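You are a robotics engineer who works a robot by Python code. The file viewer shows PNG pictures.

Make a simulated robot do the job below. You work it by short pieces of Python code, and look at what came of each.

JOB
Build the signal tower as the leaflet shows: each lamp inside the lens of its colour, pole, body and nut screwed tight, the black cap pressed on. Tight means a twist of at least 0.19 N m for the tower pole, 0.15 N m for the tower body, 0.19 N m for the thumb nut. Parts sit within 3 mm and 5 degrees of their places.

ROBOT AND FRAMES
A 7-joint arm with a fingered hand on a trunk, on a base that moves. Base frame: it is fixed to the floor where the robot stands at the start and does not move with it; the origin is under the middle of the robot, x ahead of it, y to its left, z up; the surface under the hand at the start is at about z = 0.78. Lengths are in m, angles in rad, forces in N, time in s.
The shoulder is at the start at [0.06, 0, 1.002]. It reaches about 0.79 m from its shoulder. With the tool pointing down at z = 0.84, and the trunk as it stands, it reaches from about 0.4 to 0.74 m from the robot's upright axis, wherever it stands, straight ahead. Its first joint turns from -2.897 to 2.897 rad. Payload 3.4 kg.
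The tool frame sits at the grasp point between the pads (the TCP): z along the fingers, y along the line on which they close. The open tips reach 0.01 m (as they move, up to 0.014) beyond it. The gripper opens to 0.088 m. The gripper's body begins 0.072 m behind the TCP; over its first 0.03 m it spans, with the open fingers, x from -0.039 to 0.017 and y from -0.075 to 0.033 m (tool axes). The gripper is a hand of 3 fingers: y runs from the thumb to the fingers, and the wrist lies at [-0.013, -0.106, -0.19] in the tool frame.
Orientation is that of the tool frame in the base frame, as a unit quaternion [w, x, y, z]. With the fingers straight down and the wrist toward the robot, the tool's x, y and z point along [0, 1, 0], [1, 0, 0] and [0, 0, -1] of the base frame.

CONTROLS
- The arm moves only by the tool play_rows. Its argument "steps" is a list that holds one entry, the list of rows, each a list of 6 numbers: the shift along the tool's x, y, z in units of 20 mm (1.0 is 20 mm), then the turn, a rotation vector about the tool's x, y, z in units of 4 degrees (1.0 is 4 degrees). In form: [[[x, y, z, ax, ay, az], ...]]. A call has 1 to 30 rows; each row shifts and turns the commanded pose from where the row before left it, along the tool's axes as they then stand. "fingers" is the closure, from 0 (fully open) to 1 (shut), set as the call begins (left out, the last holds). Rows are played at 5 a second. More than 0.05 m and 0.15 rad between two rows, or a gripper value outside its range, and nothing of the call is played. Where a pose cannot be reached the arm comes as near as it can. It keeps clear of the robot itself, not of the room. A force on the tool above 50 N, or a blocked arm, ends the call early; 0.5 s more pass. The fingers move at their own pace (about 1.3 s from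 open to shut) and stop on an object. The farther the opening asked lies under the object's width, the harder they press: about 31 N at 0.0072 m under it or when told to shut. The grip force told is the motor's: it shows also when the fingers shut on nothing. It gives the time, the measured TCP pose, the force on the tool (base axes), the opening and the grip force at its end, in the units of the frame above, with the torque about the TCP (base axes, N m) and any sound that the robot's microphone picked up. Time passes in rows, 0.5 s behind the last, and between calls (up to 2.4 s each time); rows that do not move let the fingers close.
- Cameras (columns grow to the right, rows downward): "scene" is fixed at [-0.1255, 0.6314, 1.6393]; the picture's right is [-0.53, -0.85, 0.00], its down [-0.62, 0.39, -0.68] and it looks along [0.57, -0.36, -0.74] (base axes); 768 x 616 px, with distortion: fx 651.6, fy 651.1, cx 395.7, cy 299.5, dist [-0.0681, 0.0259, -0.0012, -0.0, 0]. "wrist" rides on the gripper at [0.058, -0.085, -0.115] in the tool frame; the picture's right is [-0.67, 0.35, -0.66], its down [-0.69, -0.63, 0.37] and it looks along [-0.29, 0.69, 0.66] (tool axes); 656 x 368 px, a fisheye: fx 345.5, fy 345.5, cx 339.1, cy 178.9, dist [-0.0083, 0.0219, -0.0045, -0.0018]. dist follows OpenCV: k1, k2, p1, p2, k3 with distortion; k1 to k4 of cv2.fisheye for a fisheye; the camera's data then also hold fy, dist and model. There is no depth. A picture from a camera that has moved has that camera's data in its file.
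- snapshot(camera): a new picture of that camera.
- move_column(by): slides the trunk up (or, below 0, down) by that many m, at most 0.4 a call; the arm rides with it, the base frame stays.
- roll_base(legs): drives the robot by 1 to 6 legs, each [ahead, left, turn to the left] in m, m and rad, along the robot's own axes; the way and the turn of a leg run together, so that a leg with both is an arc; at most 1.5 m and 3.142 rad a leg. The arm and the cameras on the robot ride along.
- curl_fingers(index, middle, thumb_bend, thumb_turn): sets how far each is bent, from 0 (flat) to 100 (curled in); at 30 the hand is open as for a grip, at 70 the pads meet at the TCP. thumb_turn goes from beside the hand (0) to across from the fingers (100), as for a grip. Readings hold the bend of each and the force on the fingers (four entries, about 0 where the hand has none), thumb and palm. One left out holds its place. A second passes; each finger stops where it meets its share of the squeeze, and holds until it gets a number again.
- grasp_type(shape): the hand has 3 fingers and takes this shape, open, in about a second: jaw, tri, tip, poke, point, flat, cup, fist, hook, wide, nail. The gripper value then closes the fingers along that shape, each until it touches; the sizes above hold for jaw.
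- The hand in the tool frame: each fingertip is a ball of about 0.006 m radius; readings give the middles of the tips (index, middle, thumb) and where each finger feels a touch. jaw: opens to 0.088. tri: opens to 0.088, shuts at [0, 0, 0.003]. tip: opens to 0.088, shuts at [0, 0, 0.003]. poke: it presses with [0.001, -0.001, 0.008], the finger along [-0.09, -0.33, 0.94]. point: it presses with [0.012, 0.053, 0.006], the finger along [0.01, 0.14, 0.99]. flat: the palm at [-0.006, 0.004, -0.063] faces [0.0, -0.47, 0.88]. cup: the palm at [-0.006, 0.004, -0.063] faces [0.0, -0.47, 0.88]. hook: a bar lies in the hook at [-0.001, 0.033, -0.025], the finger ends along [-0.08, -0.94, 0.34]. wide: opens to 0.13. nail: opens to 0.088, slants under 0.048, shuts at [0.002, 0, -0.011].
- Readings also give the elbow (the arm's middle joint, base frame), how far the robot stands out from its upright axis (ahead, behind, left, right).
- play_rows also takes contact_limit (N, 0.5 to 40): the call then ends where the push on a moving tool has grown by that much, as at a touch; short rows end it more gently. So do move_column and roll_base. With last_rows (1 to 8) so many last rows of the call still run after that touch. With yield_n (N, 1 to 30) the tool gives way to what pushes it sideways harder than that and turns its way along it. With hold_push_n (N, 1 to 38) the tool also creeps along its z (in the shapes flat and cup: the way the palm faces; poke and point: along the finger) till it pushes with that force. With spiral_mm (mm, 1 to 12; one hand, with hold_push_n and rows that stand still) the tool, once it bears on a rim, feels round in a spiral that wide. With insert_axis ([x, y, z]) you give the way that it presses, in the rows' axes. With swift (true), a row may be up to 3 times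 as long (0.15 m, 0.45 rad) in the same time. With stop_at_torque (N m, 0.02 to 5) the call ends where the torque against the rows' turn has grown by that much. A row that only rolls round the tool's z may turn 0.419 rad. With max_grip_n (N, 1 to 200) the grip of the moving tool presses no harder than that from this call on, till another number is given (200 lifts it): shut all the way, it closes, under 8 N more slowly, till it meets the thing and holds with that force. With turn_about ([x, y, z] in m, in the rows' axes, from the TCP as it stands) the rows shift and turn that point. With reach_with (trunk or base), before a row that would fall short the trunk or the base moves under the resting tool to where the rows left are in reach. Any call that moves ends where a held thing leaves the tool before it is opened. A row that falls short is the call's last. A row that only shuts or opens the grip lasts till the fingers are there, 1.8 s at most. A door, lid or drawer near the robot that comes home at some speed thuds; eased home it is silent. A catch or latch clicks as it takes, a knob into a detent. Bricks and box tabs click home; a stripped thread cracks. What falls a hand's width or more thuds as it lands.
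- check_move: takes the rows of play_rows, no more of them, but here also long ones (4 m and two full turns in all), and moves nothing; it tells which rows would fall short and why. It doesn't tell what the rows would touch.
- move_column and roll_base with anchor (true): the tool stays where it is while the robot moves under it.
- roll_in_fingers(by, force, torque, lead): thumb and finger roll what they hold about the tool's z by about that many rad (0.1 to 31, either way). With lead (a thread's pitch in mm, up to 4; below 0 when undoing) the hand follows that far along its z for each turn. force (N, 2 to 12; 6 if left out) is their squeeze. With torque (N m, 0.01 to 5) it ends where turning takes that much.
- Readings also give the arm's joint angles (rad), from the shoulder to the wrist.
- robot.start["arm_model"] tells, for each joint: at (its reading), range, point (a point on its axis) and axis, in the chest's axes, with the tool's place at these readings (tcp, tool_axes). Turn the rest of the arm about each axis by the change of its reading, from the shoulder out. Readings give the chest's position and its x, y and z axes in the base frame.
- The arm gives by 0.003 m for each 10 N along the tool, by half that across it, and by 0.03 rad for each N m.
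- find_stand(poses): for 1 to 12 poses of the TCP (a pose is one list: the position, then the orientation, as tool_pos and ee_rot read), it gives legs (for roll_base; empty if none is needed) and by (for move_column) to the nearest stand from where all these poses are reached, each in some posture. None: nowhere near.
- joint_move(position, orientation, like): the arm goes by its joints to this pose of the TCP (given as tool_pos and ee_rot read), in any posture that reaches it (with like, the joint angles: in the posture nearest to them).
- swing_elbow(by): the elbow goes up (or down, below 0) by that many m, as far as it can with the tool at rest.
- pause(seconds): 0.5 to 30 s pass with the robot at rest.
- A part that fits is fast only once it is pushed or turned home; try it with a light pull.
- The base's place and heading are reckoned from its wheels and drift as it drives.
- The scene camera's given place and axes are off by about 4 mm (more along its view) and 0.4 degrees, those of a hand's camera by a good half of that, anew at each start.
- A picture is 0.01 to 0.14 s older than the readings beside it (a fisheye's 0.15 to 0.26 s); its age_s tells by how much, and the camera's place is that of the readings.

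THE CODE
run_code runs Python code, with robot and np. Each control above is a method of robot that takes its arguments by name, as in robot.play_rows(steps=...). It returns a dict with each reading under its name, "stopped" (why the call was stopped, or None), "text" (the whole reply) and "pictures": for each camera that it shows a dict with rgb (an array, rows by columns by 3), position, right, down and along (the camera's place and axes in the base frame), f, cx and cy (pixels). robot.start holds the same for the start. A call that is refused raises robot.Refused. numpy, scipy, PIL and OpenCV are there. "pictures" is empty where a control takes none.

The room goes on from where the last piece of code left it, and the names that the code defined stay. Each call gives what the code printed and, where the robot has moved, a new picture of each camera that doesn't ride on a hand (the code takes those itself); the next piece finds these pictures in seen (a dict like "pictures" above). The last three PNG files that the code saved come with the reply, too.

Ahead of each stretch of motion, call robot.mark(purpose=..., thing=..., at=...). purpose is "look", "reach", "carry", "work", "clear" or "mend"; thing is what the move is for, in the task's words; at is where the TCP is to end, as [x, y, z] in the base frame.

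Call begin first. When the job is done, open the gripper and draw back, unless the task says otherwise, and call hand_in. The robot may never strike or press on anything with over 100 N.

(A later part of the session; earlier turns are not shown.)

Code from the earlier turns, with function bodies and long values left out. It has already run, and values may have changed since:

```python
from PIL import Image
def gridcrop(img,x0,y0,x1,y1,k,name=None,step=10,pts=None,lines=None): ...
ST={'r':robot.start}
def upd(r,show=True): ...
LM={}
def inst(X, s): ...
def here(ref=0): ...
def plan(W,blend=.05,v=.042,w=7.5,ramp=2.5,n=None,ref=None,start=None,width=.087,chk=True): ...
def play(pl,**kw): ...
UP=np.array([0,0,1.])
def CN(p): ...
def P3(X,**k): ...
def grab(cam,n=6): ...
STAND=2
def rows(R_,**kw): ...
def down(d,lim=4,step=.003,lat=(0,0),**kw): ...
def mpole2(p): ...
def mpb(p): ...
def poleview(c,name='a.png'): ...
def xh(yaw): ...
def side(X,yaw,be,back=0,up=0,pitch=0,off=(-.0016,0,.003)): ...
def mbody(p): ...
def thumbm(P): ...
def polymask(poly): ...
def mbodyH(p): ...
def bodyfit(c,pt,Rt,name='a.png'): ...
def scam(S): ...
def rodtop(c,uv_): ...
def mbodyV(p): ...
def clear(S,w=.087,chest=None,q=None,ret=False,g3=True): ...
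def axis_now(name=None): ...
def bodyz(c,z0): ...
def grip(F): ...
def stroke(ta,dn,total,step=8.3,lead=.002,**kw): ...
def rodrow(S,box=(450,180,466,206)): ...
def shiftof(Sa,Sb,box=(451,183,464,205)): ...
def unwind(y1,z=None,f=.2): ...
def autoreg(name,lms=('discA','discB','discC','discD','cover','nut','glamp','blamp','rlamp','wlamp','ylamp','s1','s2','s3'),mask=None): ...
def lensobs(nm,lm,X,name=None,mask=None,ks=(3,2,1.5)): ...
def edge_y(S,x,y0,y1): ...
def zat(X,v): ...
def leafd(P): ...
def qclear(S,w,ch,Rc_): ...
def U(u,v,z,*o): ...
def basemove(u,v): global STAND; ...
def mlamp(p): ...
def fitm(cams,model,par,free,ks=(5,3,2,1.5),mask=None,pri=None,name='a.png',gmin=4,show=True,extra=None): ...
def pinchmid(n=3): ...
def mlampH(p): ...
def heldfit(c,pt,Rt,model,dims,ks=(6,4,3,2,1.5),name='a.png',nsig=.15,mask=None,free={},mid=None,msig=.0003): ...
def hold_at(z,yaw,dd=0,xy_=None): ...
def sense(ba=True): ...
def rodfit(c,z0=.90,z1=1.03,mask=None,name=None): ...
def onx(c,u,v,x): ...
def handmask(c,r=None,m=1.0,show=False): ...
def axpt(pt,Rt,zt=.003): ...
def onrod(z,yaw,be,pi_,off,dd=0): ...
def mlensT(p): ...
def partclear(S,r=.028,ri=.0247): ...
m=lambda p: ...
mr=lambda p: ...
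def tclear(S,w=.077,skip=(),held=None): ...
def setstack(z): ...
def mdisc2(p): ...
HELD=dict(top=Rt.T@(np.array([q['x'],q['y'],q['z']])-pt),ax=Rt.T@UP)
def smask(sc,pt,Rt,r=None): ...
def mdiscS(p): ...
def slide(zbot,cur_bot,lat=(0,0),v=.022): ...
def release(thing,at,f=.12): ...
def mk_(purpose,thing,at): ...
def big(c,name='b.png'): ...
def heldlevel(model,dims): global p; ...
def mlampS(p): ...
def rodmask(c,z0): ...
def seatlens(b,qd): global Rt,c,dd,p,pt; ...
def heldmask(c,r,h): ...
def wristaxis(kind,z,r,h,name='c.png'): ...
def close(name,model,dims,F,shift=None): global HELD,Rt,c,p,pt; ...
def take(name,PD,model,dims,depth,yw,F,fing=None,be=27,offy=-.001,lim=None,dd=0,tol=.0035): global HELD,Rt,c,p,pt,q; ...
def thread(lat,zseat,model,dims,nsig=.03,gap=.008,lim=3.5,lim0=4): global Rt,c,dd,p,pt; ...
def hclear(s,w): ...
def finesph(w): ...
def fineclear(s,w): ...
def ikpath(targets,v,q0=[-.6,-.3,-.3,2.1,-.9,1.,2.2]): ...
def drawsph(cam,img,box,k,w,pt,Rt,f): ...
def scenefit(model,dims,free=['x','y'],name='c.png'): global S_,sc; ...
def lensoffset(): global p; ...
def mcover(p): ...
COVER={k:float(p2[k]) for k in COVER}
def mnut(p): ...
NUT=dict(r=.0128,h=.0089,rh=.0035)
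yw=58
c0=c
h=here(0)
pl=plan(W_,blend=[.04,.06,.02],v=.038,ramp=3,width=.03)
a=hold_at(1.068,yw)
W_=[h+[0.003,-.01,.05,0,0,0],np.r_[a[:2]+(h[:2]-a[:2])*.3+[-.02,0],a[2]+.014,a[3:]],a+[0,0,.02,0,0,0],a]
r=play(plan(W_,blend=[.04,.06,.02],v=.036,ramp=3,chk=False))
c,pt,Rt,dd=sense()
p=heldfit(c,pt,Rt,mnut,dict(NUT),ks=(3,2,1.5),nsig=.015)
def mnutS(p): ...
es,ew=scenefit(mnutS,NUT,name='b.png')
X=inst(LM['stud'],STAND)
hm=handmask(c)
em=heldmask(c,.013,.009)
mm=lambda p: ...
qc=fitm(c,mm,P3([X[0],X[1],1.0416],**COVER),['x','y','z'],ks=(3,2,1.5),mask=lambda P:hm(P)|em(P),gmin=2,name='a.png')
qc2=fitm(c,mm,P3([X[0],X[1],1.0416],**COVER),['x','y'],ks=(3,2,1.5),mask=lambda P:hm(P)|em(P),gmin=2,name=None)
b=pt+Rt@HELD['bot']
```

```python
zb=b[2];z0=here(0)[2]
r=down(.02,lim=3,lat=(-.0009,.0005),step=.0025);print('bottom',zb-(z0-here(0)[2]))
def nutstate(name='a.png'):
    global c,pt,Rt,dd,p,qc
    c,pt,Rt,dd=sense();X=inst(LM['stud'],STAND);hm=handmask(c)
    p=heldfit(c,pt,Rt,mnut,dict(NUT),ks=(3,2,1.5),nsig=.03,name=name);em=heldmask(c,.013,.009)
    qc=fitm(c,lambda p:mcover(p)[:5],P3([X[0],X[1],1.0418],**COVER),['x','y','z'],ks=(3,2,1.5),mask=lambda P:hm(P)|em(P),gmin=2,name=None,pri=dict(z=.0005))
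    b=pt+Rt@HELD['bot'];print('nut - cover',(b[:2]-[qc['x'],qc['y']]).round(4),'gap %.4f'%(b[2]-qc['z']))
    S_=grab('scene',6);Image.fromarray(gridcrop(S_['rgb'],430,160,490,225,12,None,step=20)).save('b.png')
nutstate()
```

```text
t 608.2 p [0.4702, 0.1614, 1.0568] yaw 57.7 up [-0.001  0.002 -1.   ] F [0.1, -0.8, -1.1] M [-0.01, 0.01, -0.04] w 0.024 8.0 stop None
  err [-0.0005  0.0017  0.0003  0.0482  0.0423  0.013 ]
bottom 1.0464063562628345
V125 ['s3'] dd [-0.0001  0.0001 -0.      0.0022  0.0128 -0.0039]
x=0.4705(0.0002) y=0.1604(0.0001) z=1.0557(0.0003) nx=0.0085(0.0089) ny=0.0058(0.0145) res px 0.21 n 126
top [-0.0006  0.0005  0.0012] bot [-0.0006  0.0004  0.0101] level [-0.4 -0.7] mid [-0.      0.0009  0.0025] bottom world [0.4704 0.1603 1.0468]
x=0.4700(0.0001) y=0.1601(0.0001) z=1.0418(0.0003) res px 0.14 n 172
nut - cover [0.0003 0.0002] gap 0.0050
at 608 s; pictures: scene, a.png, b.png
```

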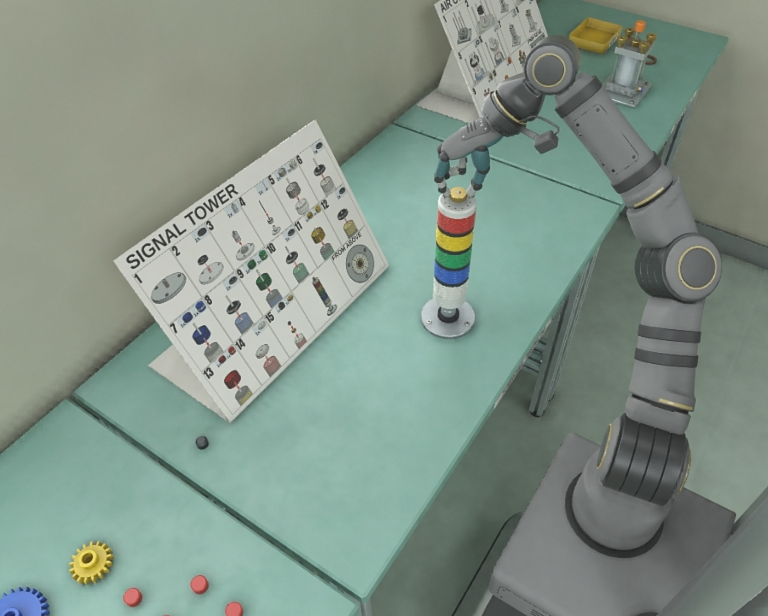

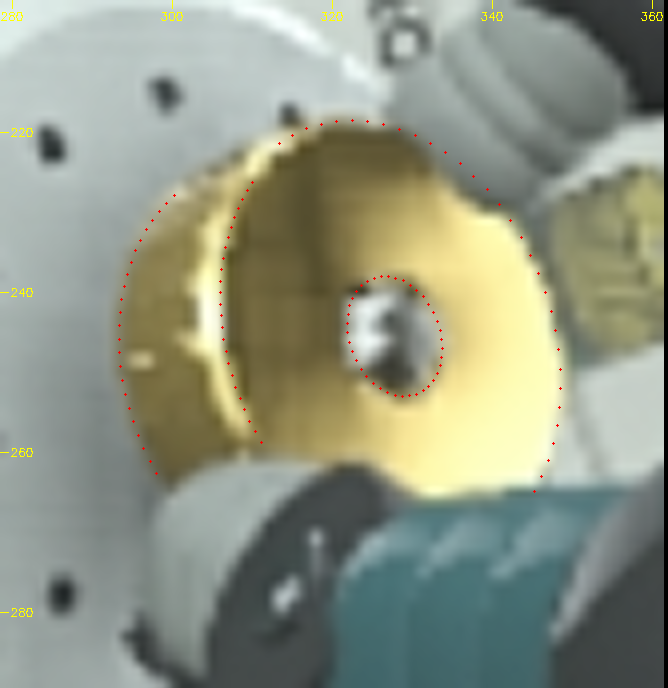

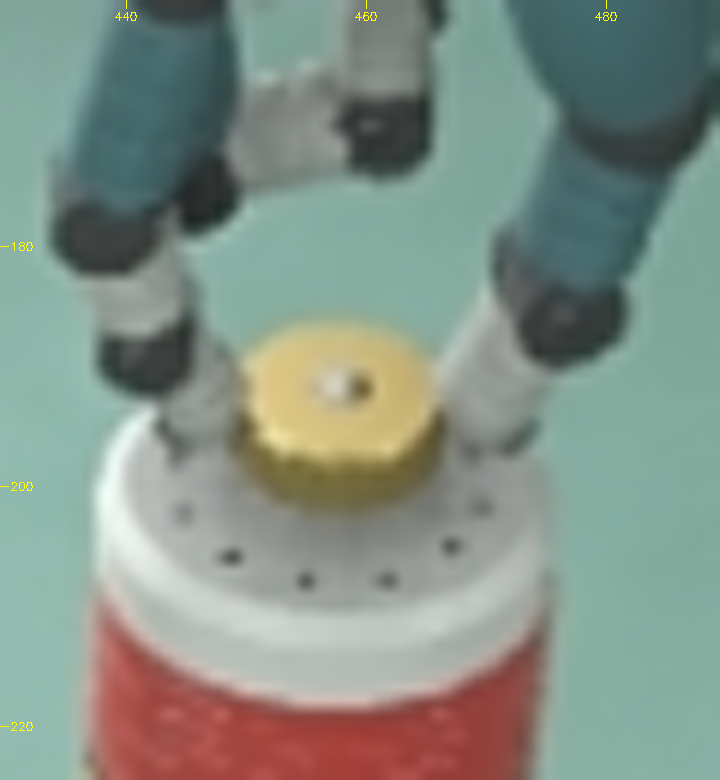

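```python
z0=here(0)[2]
r=down(.007,lim=3,lat=(-.0002,-.0002),step=.0015);print('sank',z0-here(0)[2])
nutstate()
```

```text
t 609.6 p [0.4706, 0.1593, 1.0557] yaw 57.7 up [-0.003  0.003 -1.   ] F [1.2, -0.2, 1.9] M [0.01, -0.02, -0.04] w 0.0239 8.3 stop stopped in row 5: the force on the tool changed by as much as was asked; the commanded pose now lies on the row's line, as far along as the tool got
  err [ 0.0012 -0.0009  0.0057  0.0438 -0.0727 -0.053 ]
sank 0.001251306887783965
V126 ['s3'] dd [ 0.0002 -0.0001  0.0001 -0.0036 -0.0322 -0.0104]
x=0.4710(0.0002) y=0.1602(0.0001) z=1.0552(0.0003) nx=0.0139(0.0096) ny=0.0000(0.0151) res px 0.22 n 125
top [-0.0007  0.0005  0.0004] bot [-0.0006  0.0004  0.0093] level [-0.8 -0.6] mid [0.0003 0.0011 0.0024] bottom world [0.4709 0.1602 1.0463]
x=0.4706(0.0001) y=0.1601(0.0001) z=1.0424(0.0003) res px 0.14 n 173
nut - cover [0.0003 0.    ] gap 0.0039
at 610 s; pictures: scene, a.png, b.png
```

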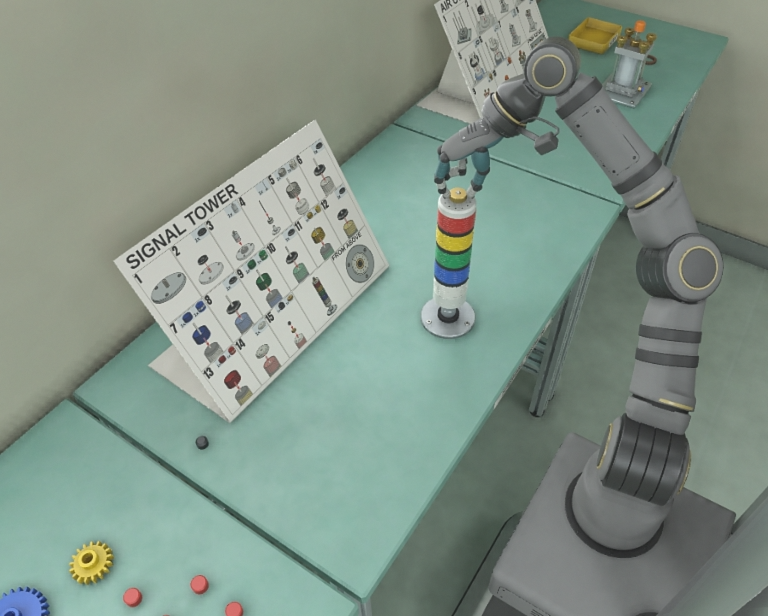

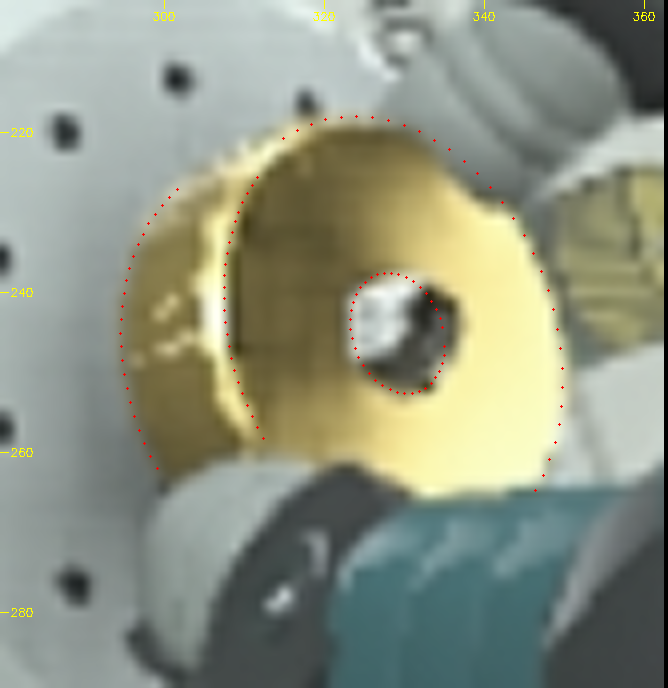

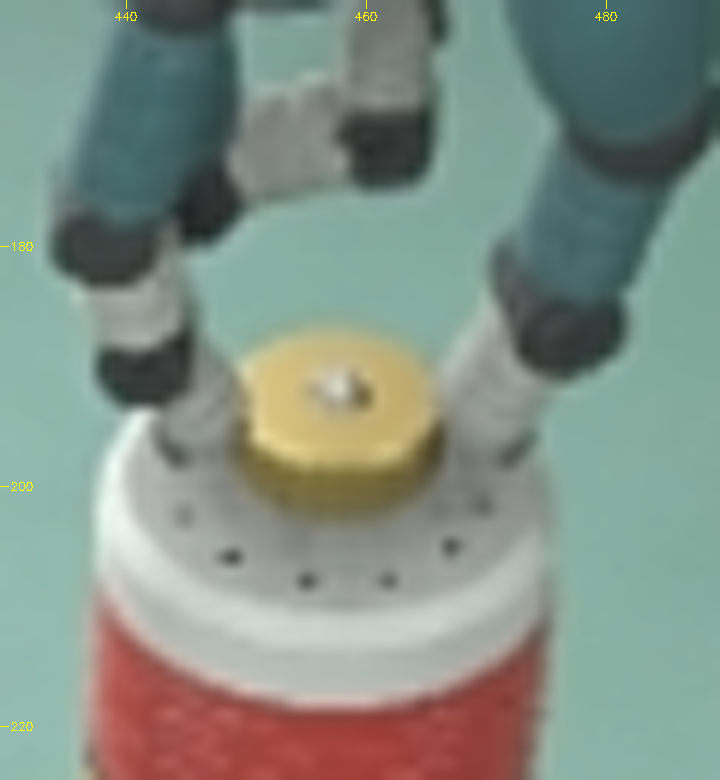

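```python
mk_('work','thumb nut',here(0)[:3]-[0,0,.004])
dn=Rt.T@-UP;ta=(HELD['top']+HELD['bot'])/2
z0=here(0)[2]
r=stroke(ta,dn,105,step=8.3,lead=0,hold_push_n=3,insert_axis=[float(x) for x in dn],stop_at_torque=.12)
print('sank',z0-here(0)[2],r['joint angles']);print([x for x in r['text'].split('\n') if 'sound' in x or 'went' in x or 'push' in x])
nutstate()
```

```text
t 613.0 p [0.4696, 0.161, 1.0541] yaw -46.9 up [-0.001  0.002 -1.   ] F [0.0, -0.5, 2.7] M [0.0, 0.01, 0.03] w 0.0237 7.7 stop None
sank 0.0015536174671213487 [-1.018, 0.239, -1.419, 1.169, -0.26, 1.517, 0.862]
[]
V127 ['s1', 's3'] dd [ 0.0004  0.0003 -0.0001  0.0012  0.0729 -0.0089]
x=0.4707(0.0001) y=0.1594(0.0003) z=1.0539(0.0003) nx=-0.0025(0.0148) ny=-0.0276(0.0085) res px 0.18 n 123
top [-0.0003  0.0008  0.0007] bot [-0.0001  0.0007  0.0096] level [-1.3 -1.2] mid [0.0006 0.0012 0.0024] bottom world [0.4708 0.1596 1.045 ]
x=0.4707(0.0001) y=0.1610(0.0001) z=1.0425(0.0002) res px 0.13 n 172
nut - cover [ 0.     -0.0013] gap 0.0025
at 613 s; pictures: scene, a.png, b.png
```

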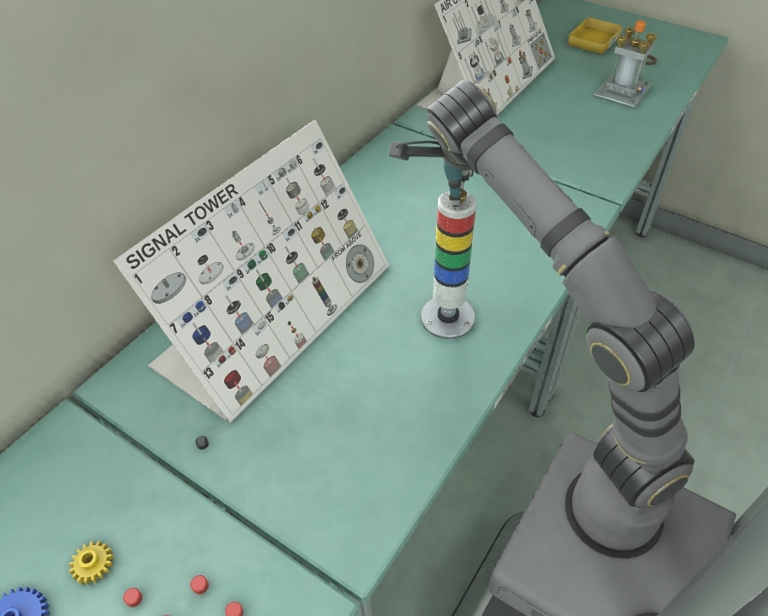

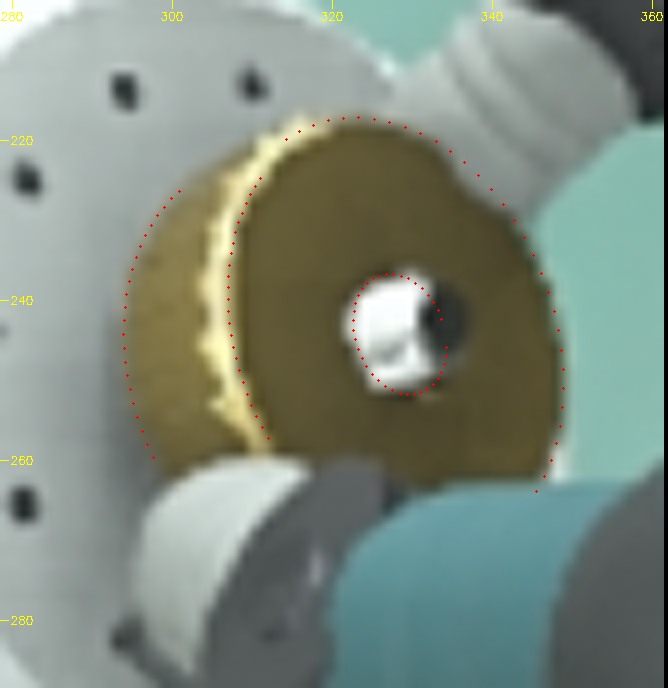

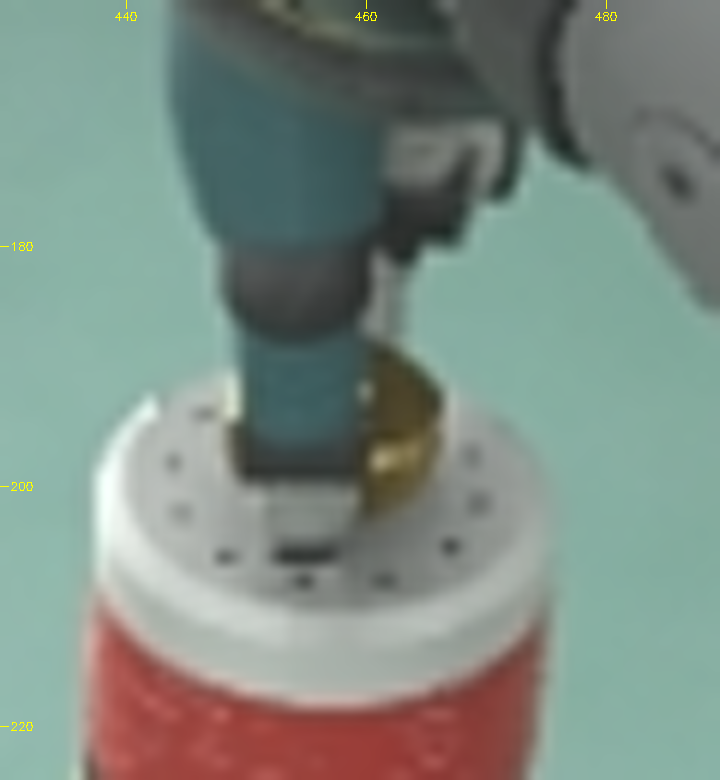

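```python
cA=c
r=upd(robot.roll_in_fingers(by=12.6,force=6,torque=.06,lead=1.0));print([x for x in r['text'].split('\n') if 'roll' in x or 'stop' in x or 'sound' in x],r['fingertips'])
def nutlook():
    global c,pt,Rt,dd,qn,qc
    c,pt,Rt,dd=sense();X=inst(LM['stud'],STAND);hm=handmask(c);em=heldmask(c,.013,.009)
    qc=fitm(c,lambda p:mcover(p)[:5],P3([X[0],X[1],1.0422],**COVER),['x','y'],ks=(3,2,1.5),mask=lambda P:hm(P)|em(P),gmin=2,name=None)
    m=lambda p:[(CN(p)[0],UP,.0128,0,(75,125)),(CN(p)[0],UP,.0128,0,(215,285)),(CN(p)[0],UP,.0123,0,(-60,60)),(CN(p)[0],UP,.0128,-.0089,(-70,70))]
    qn=fitm(c,m,P3([qc['x'],qc['y'],(pt+Rt@HELD['top'])[2]]),['x','y','z'],ks=(3,2,1.5),mask=hm,gmin=2,name='a.png',pri=dict(x=.0002,y=.0002))
    print('nut top - cover top %.4f'%(qn['z']-qc['z']),'nut top in tool',Rt.T@(CN(qn)[0]-pt))
    S_=grab('scene',6);Image.fromarray(gridcrop(S_['rgb'],430,160,490,225,12,None,step=20)).save('b.png')
nutlook()
```

```text
t 652.9 p [0.47, 0.1618, 1.0522] yaw -46.9 up [-0.003  0.001 -1.   ] F [0.0, -0.1, 2.5] M [0.05, 0.1, 0.02] w 0.0253 0.0 stop None
['fingers rolled: 12.636'] [[0.0083, 0.0203, 0.0033], [-0.0075, -0.0016, -0.0429], [-0.0078, -0.0175, 0.0032]]
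V128 ['s1', 's3'] dd [ 0.0001  0.0001 -0.0001  0.0035  0.0201  0.0071]
x=0.4707(0.0001) y=0.1619(0.0001) res px 0.14 n 152
x=0.4706(0.0001) y=0.1617(0.0002) z=1.0527(0.0003) res px 0.28 n 137
nut top - cover top 0.0105 nut top in tool [ 0.     -0.0009 -0.001 ]
at 653 s; pictures: scene, a.png, b.png
```

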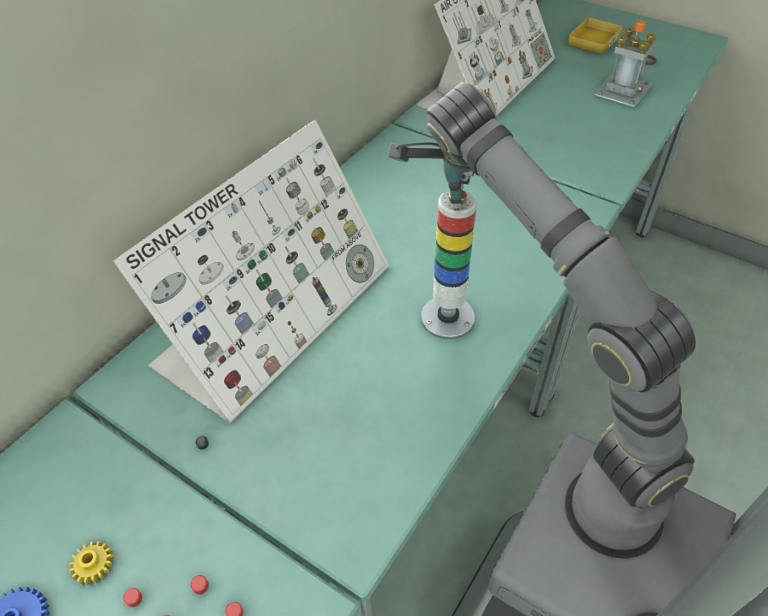

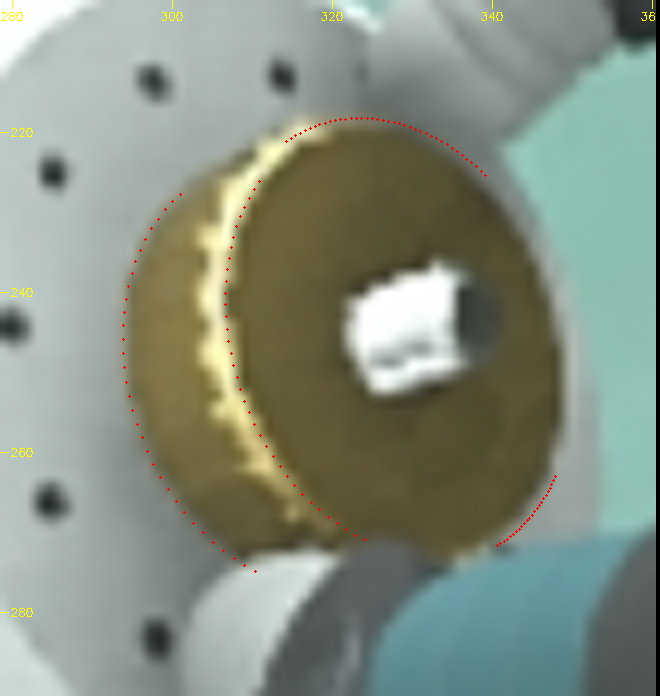

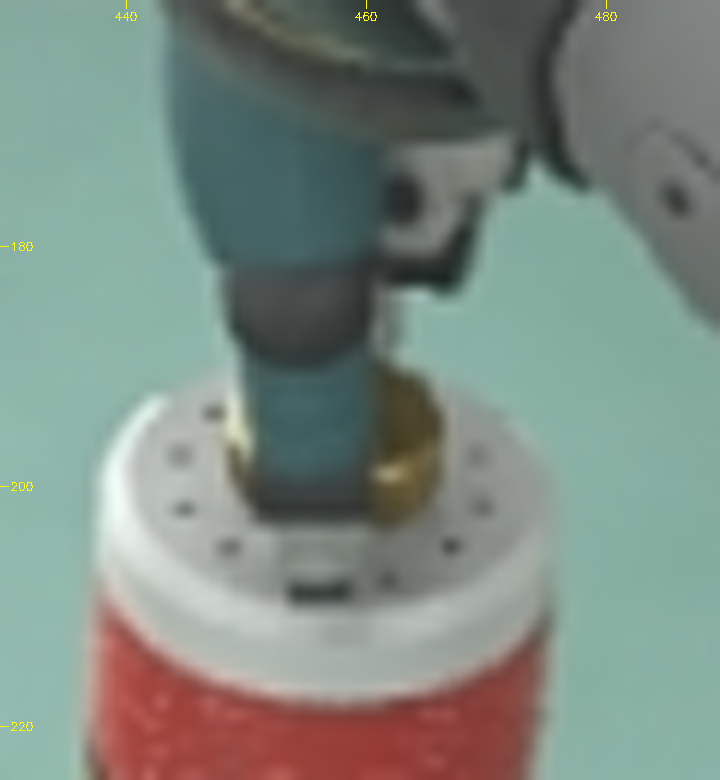

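```python
import inspect
print(nutlook())
```

```text
V129 ['s1', 's3'] dd [ 0.0001  0.0001 -0.0001  0.0031  0.0187  0.007 ]
x=0.4707(0.0001) y=0.1619(0.0001) res px 0.14 n 153
x=0.4706(0.0001) y=0.1617(0.0002) z=1.0526(0.0003) res px 0.28 n 136
nut top - cover top 0.0104 nut top in tool [ 0.     -0.0009 -0.001 ]
None
at 653 s; pictures: a.png, b.png
```

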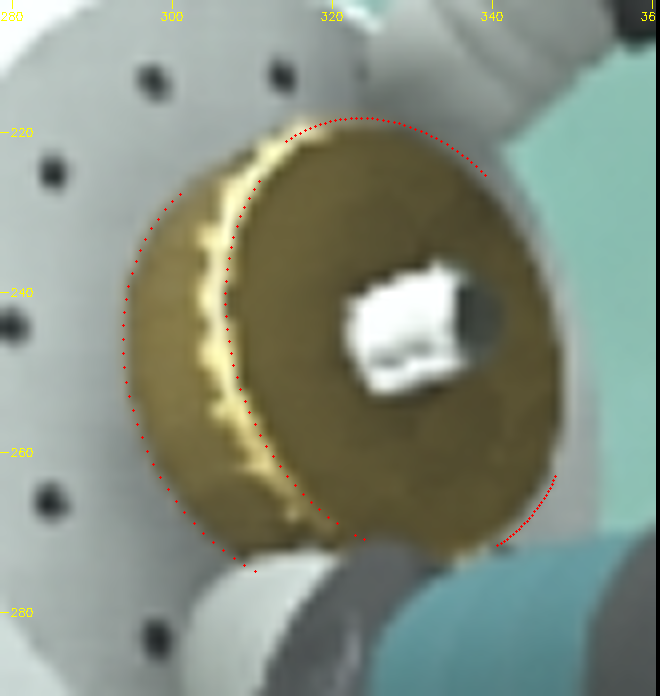

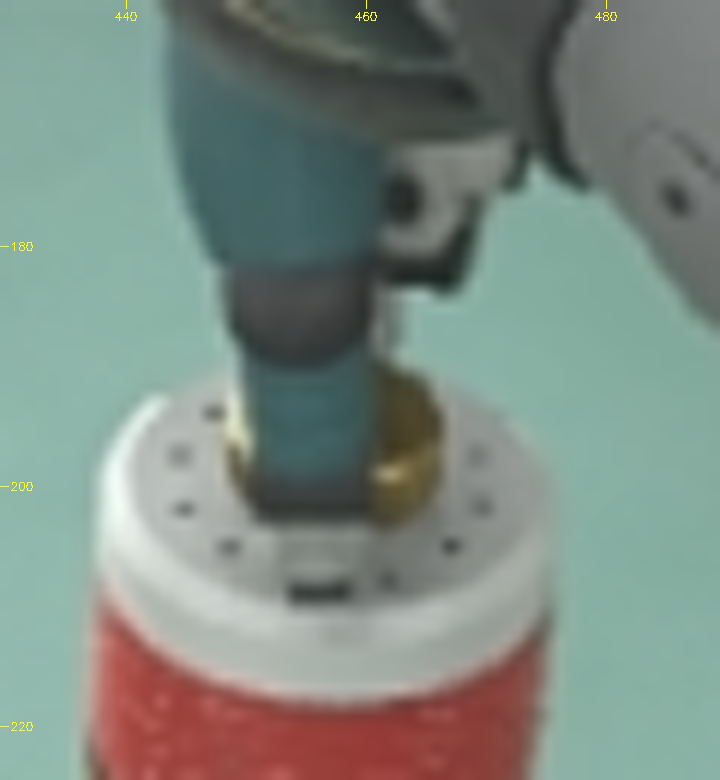

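```python
print(ST['r']['text'])
print(here(0))
```

```text
time_s: 652.9
tool_pos: [0.47, 0.1618, 1.0522]
ee_rot: [0.001, 0.93, 0.367, -0.001]
contact_force: [0.0, -0.1, 2.5]
moment: [0.05, 0.1, 0.02]
grip_width: 0.0253
grip_force: 0.0
shape: tip
bend: [57.0, 96.0, 64.0, 100.0]
finger forces: [0.0, 0.0, 0.1, 0.0, 2.5, 0.0]
fingertips: [[0.0083, 0.0203, 0.0033], [-0.0075, -0.0016, -0.0429], [-0.0078, -0.0175, 0.0032]]
touch: [-, -, [-0.0059, -0.0209, 0.0097]]
joint angles: [-1.026, 0.236, -1.421, 1.18, -0.265, 1.51, 0.867]
elbow: [0.1127, 0.1869, 1.1035]
trunk travel left (down, up): [-0.326, 0.264]
robot x, y, heading: [0.0189, 0.1, 0.431]
stands out: [0.48, 0.27, 0.277, 0.278]
chest position: [0.0171, 0.101, 0.853]
chest axes: [[0.9082, 0.4185, 0.0004], [-0.4185, 0.9082, -0.0006], [-0.0007, 0.0004, 1.0]]
fingers rolled: 12.636
strokes: 20
[  0.4713   0.1611   1.0516 -46.9394  -0.1525  -0.1635]
at 653 s; pictures: none, as the robot has not moved
```

```python
mk_('work','thumb nut',here(0)[:3]+[0,0,.001])
r=rows([[0,0,-.06,0,0,0]])
print(r['finger forces'],r['touch'])
if r['finger forces'][4]<1.0:
    r=upd(robot.roll_in_fingers(by=14,force=6,torque=.06,lead=.05));print(r['text'])
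    nutlook()
```

```text
t 654.0 p [0.4703, 0.1616, 1.0519] yaw -46.9 up [-0.003  0.003 -1.   ] F [0.7, 0.5, 2.1] M [0.04, 0.02, 0.02] w 0.0305 0.0 stop None
[0.1, 0.1, 0.0, 0.1, 1.3, 0.0] [None, None, [0.0001, -0.0248, 0.0097]]
at 654 s; pictures: scene
```

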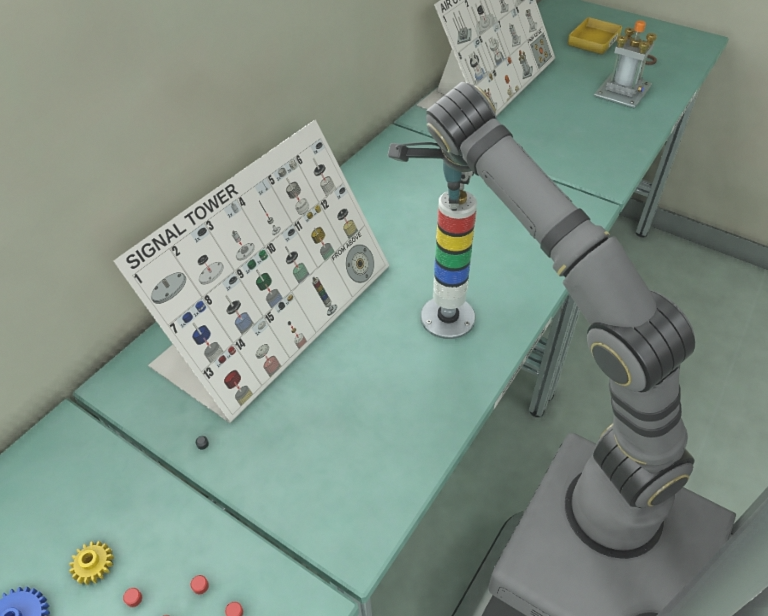

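```python
r=rows([[0,0,-.035,0,0,0]])
print(r['finger forces'],r['touch'])
if r['finger forces'][4]<1.0:
    r=upd(robot.roll_in_fingers(by=14,force=6,torque=.06,lead=.05));print(r['text'])
    nutlook()
```

```text
t 654.4 p [0.4704, 0.1615, 1.0526] yaw -46.9 up [-0.003  0.003 -1.   ] F [-0.2, -0.2, 0.1] M [-0.02, 0.0, 0.0] w 0.0302 0.1 stop None
Traceback (most recent call last):
  File "code196", line 2, in <module>
    print(r['finger forces'],r['touch'])
                             ~^^^^^^^^^
KeyError: 'touch'
at 654 s; pictures: scene
```

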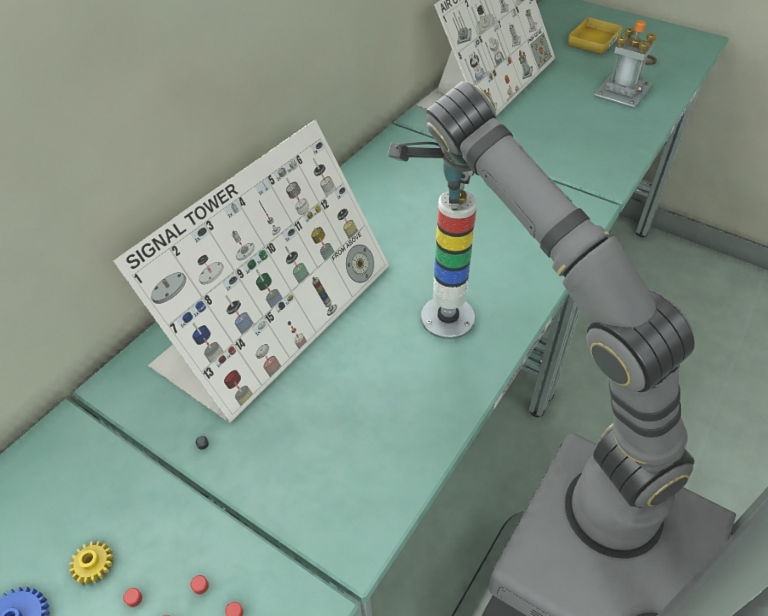

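```python
r=upd(robot.roll_in_fingers(by=14,force=6,torque=.06,lead=.05));print(r['text'])
nutlook()
```

```text
t 671.3 p [0.4721, 0.1614, 1.0531] yaw -46.9 up [-0.003  0.003 -1.   ] F [-0.2, 0.4, 0.3] M [0.01, 0.0, -0.03] w 0.0312 0.2 stop the twist at the wrist rose to the torque asked for
time_s: 671.3
tool_pos: [0.4721, 0.1614, 1.0531]
ee_rot: [0.002, 0.93, 0.367, -0.001]
contact_force: [-0.2, 0.4, 0.3]
mean force: [0.07, 0.1, 0.03]
moment: [0.01, 0.0, -0.03]
grip_width: 0.0312
grip_force: 0.2
shape: tip
bend: [55.0, 96.0, 56.0, 100.0]
finger forces: [0.1, 0.0, 0.1, 0.0, 0.1, 0.0]
fingertips: [[-0.0006, 0.0218, 0.0029], [-0.0074, -0.0015, -0.0442], [0.0011, -0.0217, 0.0028]]
joint angles: [-1.018, 0.237, -1.419, 1.175, -0.262, 1.511, 0.864]
elbow: [0.1127, 0.1869, 1.1035]
trunk travel left (down, up): [-0.326, 0.264]
robot x, y, heading: [0.0189, 0.1, 0.431]
stands out: [0.481, 0.27, 0.277, 0.278]
chest position: [0.0171, 0.1009, 0.8529]
chest axes: [[0.9082, 0.4185, 0.0004], [-0.4185, 0.9082, -0.0005], [-0.0006, 0.0003, 1.0]]
fingers rolled: 4.904
strokes: 7
stopped: the twist at the wrist rose to the torque asked for
V130 ['s1', 's3'] dd [ 0.0001 -0.     -0.      0.0009  0.0073 -0.0071]
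x=0.4709(0.0001) y=0.1605(0.0001) res px 0.19 n 149
x=0.4711(0.0001) y=0.1605(0.0002) z=1.0512(0.0003) res px 0.26 n 108
nut top - cover top 0.0090 nut top in tool [-0.0012 -0.0006  0.0016]
at 671 s; pictures: scene, a.png, b.png
```

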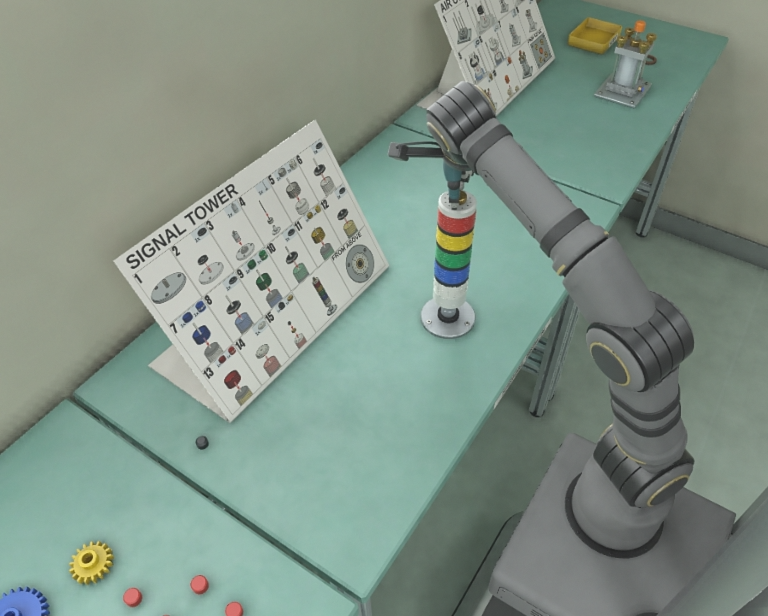

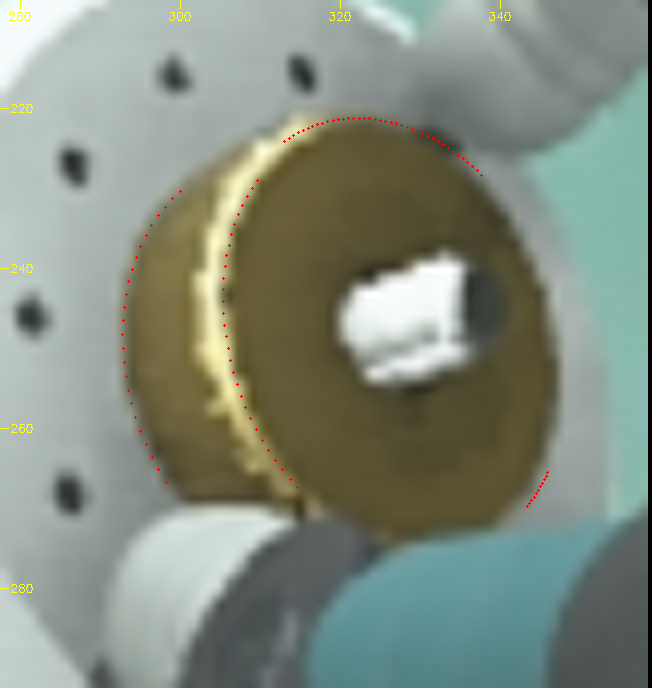

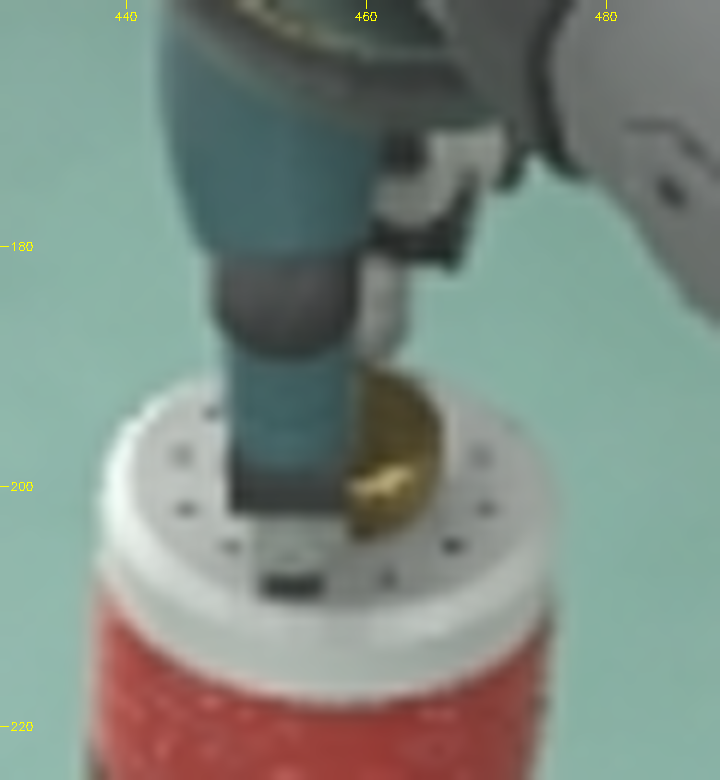

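```python
h=here(0);N=CN(qn)[0]
tgt=np.r_[N+[0,0,.0009],-20,0,0]+dd
print(h,tgt)
mk_('work','thumb nut',tgt)
pl=plan([tgt],blend=.005,v=.01,w=7.5,ramp=1.5,width=.031)
play(pl,contact_limit=6)
c,pt,Rt,dd=sense();X=inst(LM['stud'],STAND);hm=handmask(c)
m=lambda p:[(CN(p)[0],UP,.0128,0,(75,125)),(CN(p)[0],UP,.0128,0,(215,285)),(CN(p)[0],UP,.0123,0,(-60,60)),(CN(p)[0],UP,.0128,-.0089,(-70,70))]
qn=fitm(c,m,P3(N),['x','y','z'],ks=(3,2,1.5),mask=hm,gmin=2,name='a.png',pri=dict(z=.0003))
print('nut top in tool',Rt.T@(CN(qn)[0]-pt),ST['r']['finger forces'],ST['r']['joint angles'])
```

```text
[  0.4725   0.1609   1.0528 -46.9434  -0.1673  -0.1386] [  0.4711   0.1605   1.0521 -19.9991   0.0073  -0.0071]
clear {'tower': (0.005, 5, 6), 'stack': (-0.005, 5, 9)} ikerr 0.0000 j6 1.32 q [ 0.12 -0.07 -0.11  1.34 -0.34  1.32  0.54]
6 rows; every row is in reach
fingertips at the last pose, as now bent (base frame): [[0.49, 0.152, 1.049], [0.466, 0.155, 1.095], [0.45, 0.169, 1.049]]
t 673.2 p [0.47, 0.1617, 1.0525] yaw -20.1 up [ 0.002  0.001 -1.   ] F [-0.3, -0.6, -0.2] M [0.0, 0.0, -0.01] w 0.0315 0.1 stop None
  err [-0.0011  0.0012  0.0004 -0.1108  0.0866 -0.0585]
V131 ['s1', 's3'] dd [ 0.      0.0001 -0.      0.0022  0.0185  0.0009]
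x=0.4708(0.0002) y=0.1604(0.0002) z=1.0509(0.0003) res px 0.27 n 124
nut top in tool [-0.0005  0.      0.0008] [0.1, 0.0, 0.0, 0.1, 0.1, 0.0] [-1.236, -0.279, -1.141, 1.342, -0.719, 1.436, 0.752]
at 673 s; pictures: scene, a.png
```

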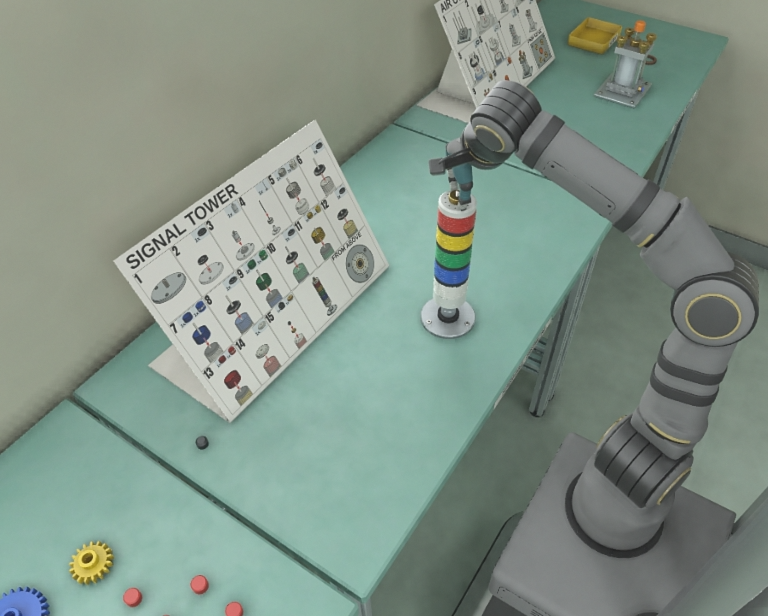

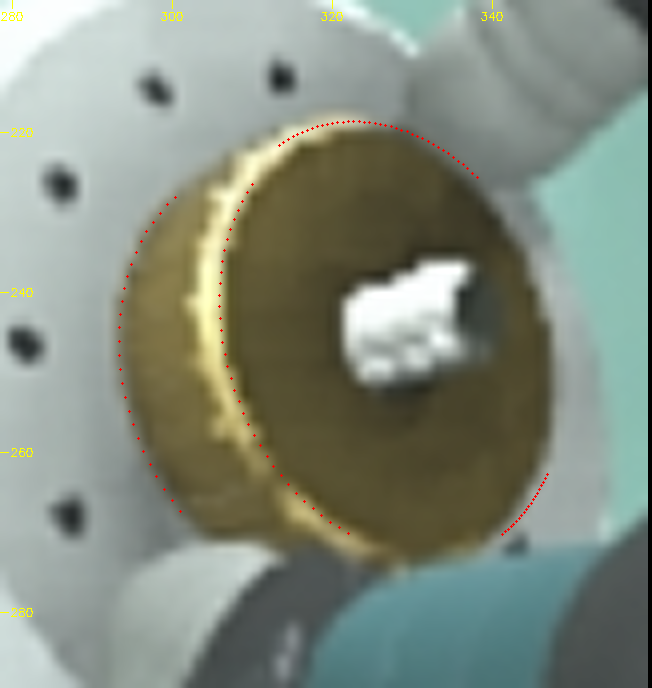

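```python
ta=Rt.T@(CN(qn)[0]-pt);ta[2]=.003;dn=Rt.T@-UP
r=grip(22);print(r['text'])
```

```text
t 674.7 p [0.471, 0.1607, 1.0518] yaw -20.2 up [ 0.002  0.001 -1.   ] F [-1.0, -1.2, 0.0] M [-0.02, -0.03, -0.06] w 0.0217 21.7 stop None
   [[0.0025, 0.0173, 0.0034], [-0.0085, -0.0027, -0.046], [0.0011, -0.0153, 0.002]] [19.3, 0.0, 0.0, 0.0, 19.6, 0.0]
time_s: 674.7
tool_pos: [0.471, 0.1607, 1.0518]
ee_rot: [0.0, 0.82, 0.572, 0.001]
contact_force: [-1.0, -1.2, 0.0]
mean force: [-0.2, -0.35, -0.14]
moment: [-0.02, -0.03, -0.06]
grip_width: 0.0217
grip_force: 21.7
shape: tip
bend: [60.0, 98.0, 62.0, 100.0]
finger forces: [19.3, 0.0, 0.0, 0.0, 19.6, 0.0]
fingertips: [[0.0025, 0.0173, 0.0034], [-0.0085, -0.0027, -0.046], [0.0011, -0.0153, 0.002]]
touch: [[0.0024, 0.0137, 0.0017], -, [0.0014, -0.0117, 0.0018]]
joint angles: [-1.234, -0.279, -1.14, 1.342, -0.721, 1.436, 0.756]
elbow: [0.1089, 0.0704, 1.1087]
joints allow a turn about the tool's z of: [1.047, -1.745]
trunk travel left (down, up): [-0.326, 0.264]
robot x, y, heading: [0.0189, 0.1, 0.431]
stands out: [0.472, 0.27, 0.277, 0.278]
chest position: [0.017, 0.1006, 0.8535]
chest axes: [[0.9082, 0.4185, 0.0006], [-0.4185, 0.9082, -0.0002], [-0.0007, -0.0001, 1.0]]
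at 675 s; pictures: scene
```

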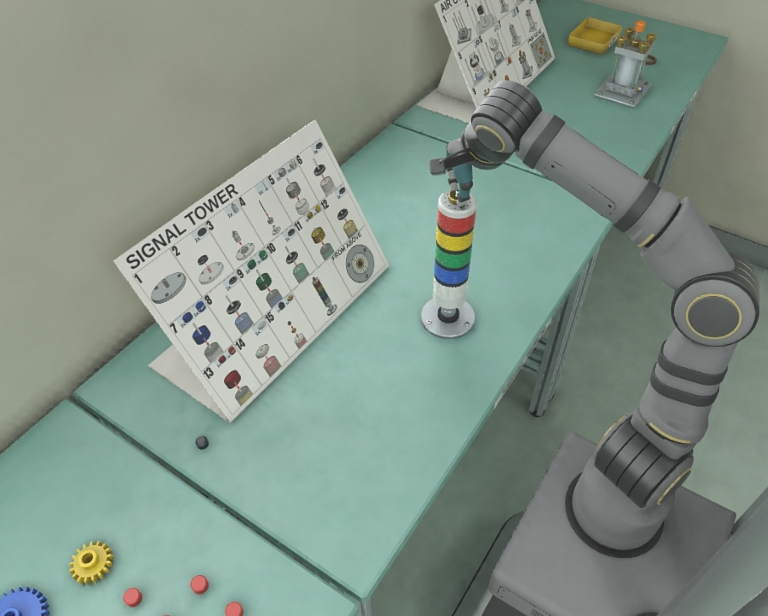

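```python
ta=np.array([.0005,.0008,.003])
r=stroke(ta,dn,33,step=1.5,lead=0,stop_at_torque=.24);print(r['text'])
```

```text
t 680.6 p [0.4759, 0.1571, 1.0497] yaw -52.1 up [ 0.004  0.006 -1.   ] F [10.8, -5.4, -1.2] M [0.0, -0.02, 0.08] w 0.0144 22.6 stop stopped in row 25: the held thing left the tool; the commanded pose is now the measured one
time_s: 680.6
tool_pos: [0.4759, 0.1571, 1.0497]
ee_rot: [0.002, 0.946, 0.325, 0.003]
contact_force: [10.8, -5.4, -1.2]
moment: [0.0, -0.02, 0.08]
grip_width: 0.0144
grip_force: 22.6
shape: tip
bend: [69.0, 100.0, 84.0, 100.0]
finger forces: [21.3, 0.0, 0.1, 0.0, 0.0, 0.0]
fingertips: [[0.0006, 0.011, 0.0029], [-0.007, -0.0018, -0.0486], [0.008, 0.0086, -0.0063]]
touch: [[0.0023, 0.0084, 0.0002], -, -]
joint angles: [-0.934, 0.271, -1.361, 1.148, -0.26, 1.541, 0.93]
elbow: [0.1186, 0.1914, 1.1004]
joints allow a turn about the tool's z of: [0.524, -2.443]
trunk travel left (down, up): [-0.327, 0.263]
robot x, y, heading: [0.0189, 0.1, 0.431]
stands out: [0.491, 0.27, 0.277, 0.278]
chest position: [0.0181, 0.0993, 0.8545]
chest axes: [[0.9082, 0.4186, -0.0008], [-0.4186, 0.9082, 0.0009], [0.0011, -0.0005, 1.0]]
stopped in row 25: the held thing left the tool; the commanded pose is now the measured one
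at 681 s; pictures: scene
```

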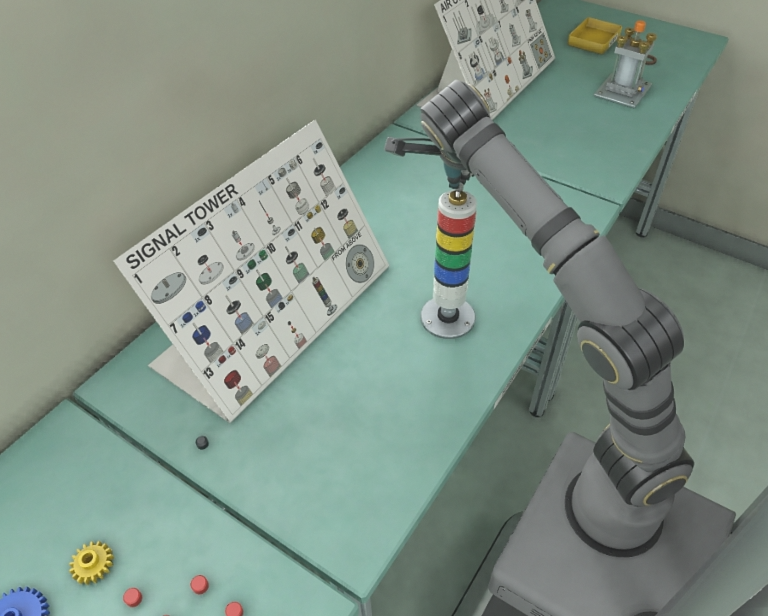

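```python
c,pt,Rt,dd=sense()
Image.fromarray(gridcrop(c['rgb'],250,170,410,330,6,None,step=20)).save('a.png')
S_=grab('scene',6);Image.fromarray(gridcrop(S_['rgb'],425,150,495,225,12,None,step=20)).save('b.png')
print('nut top in tool (old pos)',Rt.T@(CN(qn)[0]-pt))
```

```text
V132 ['s1', 's3'] dd [-0.0003  0.0002 -0.0001 -0.0202 -0.0064  0.0486]
nut top in tool (old pos) [-0.0018 -0.0069 -0.0005]
at 690 s; pictures: a.png, b.png
```

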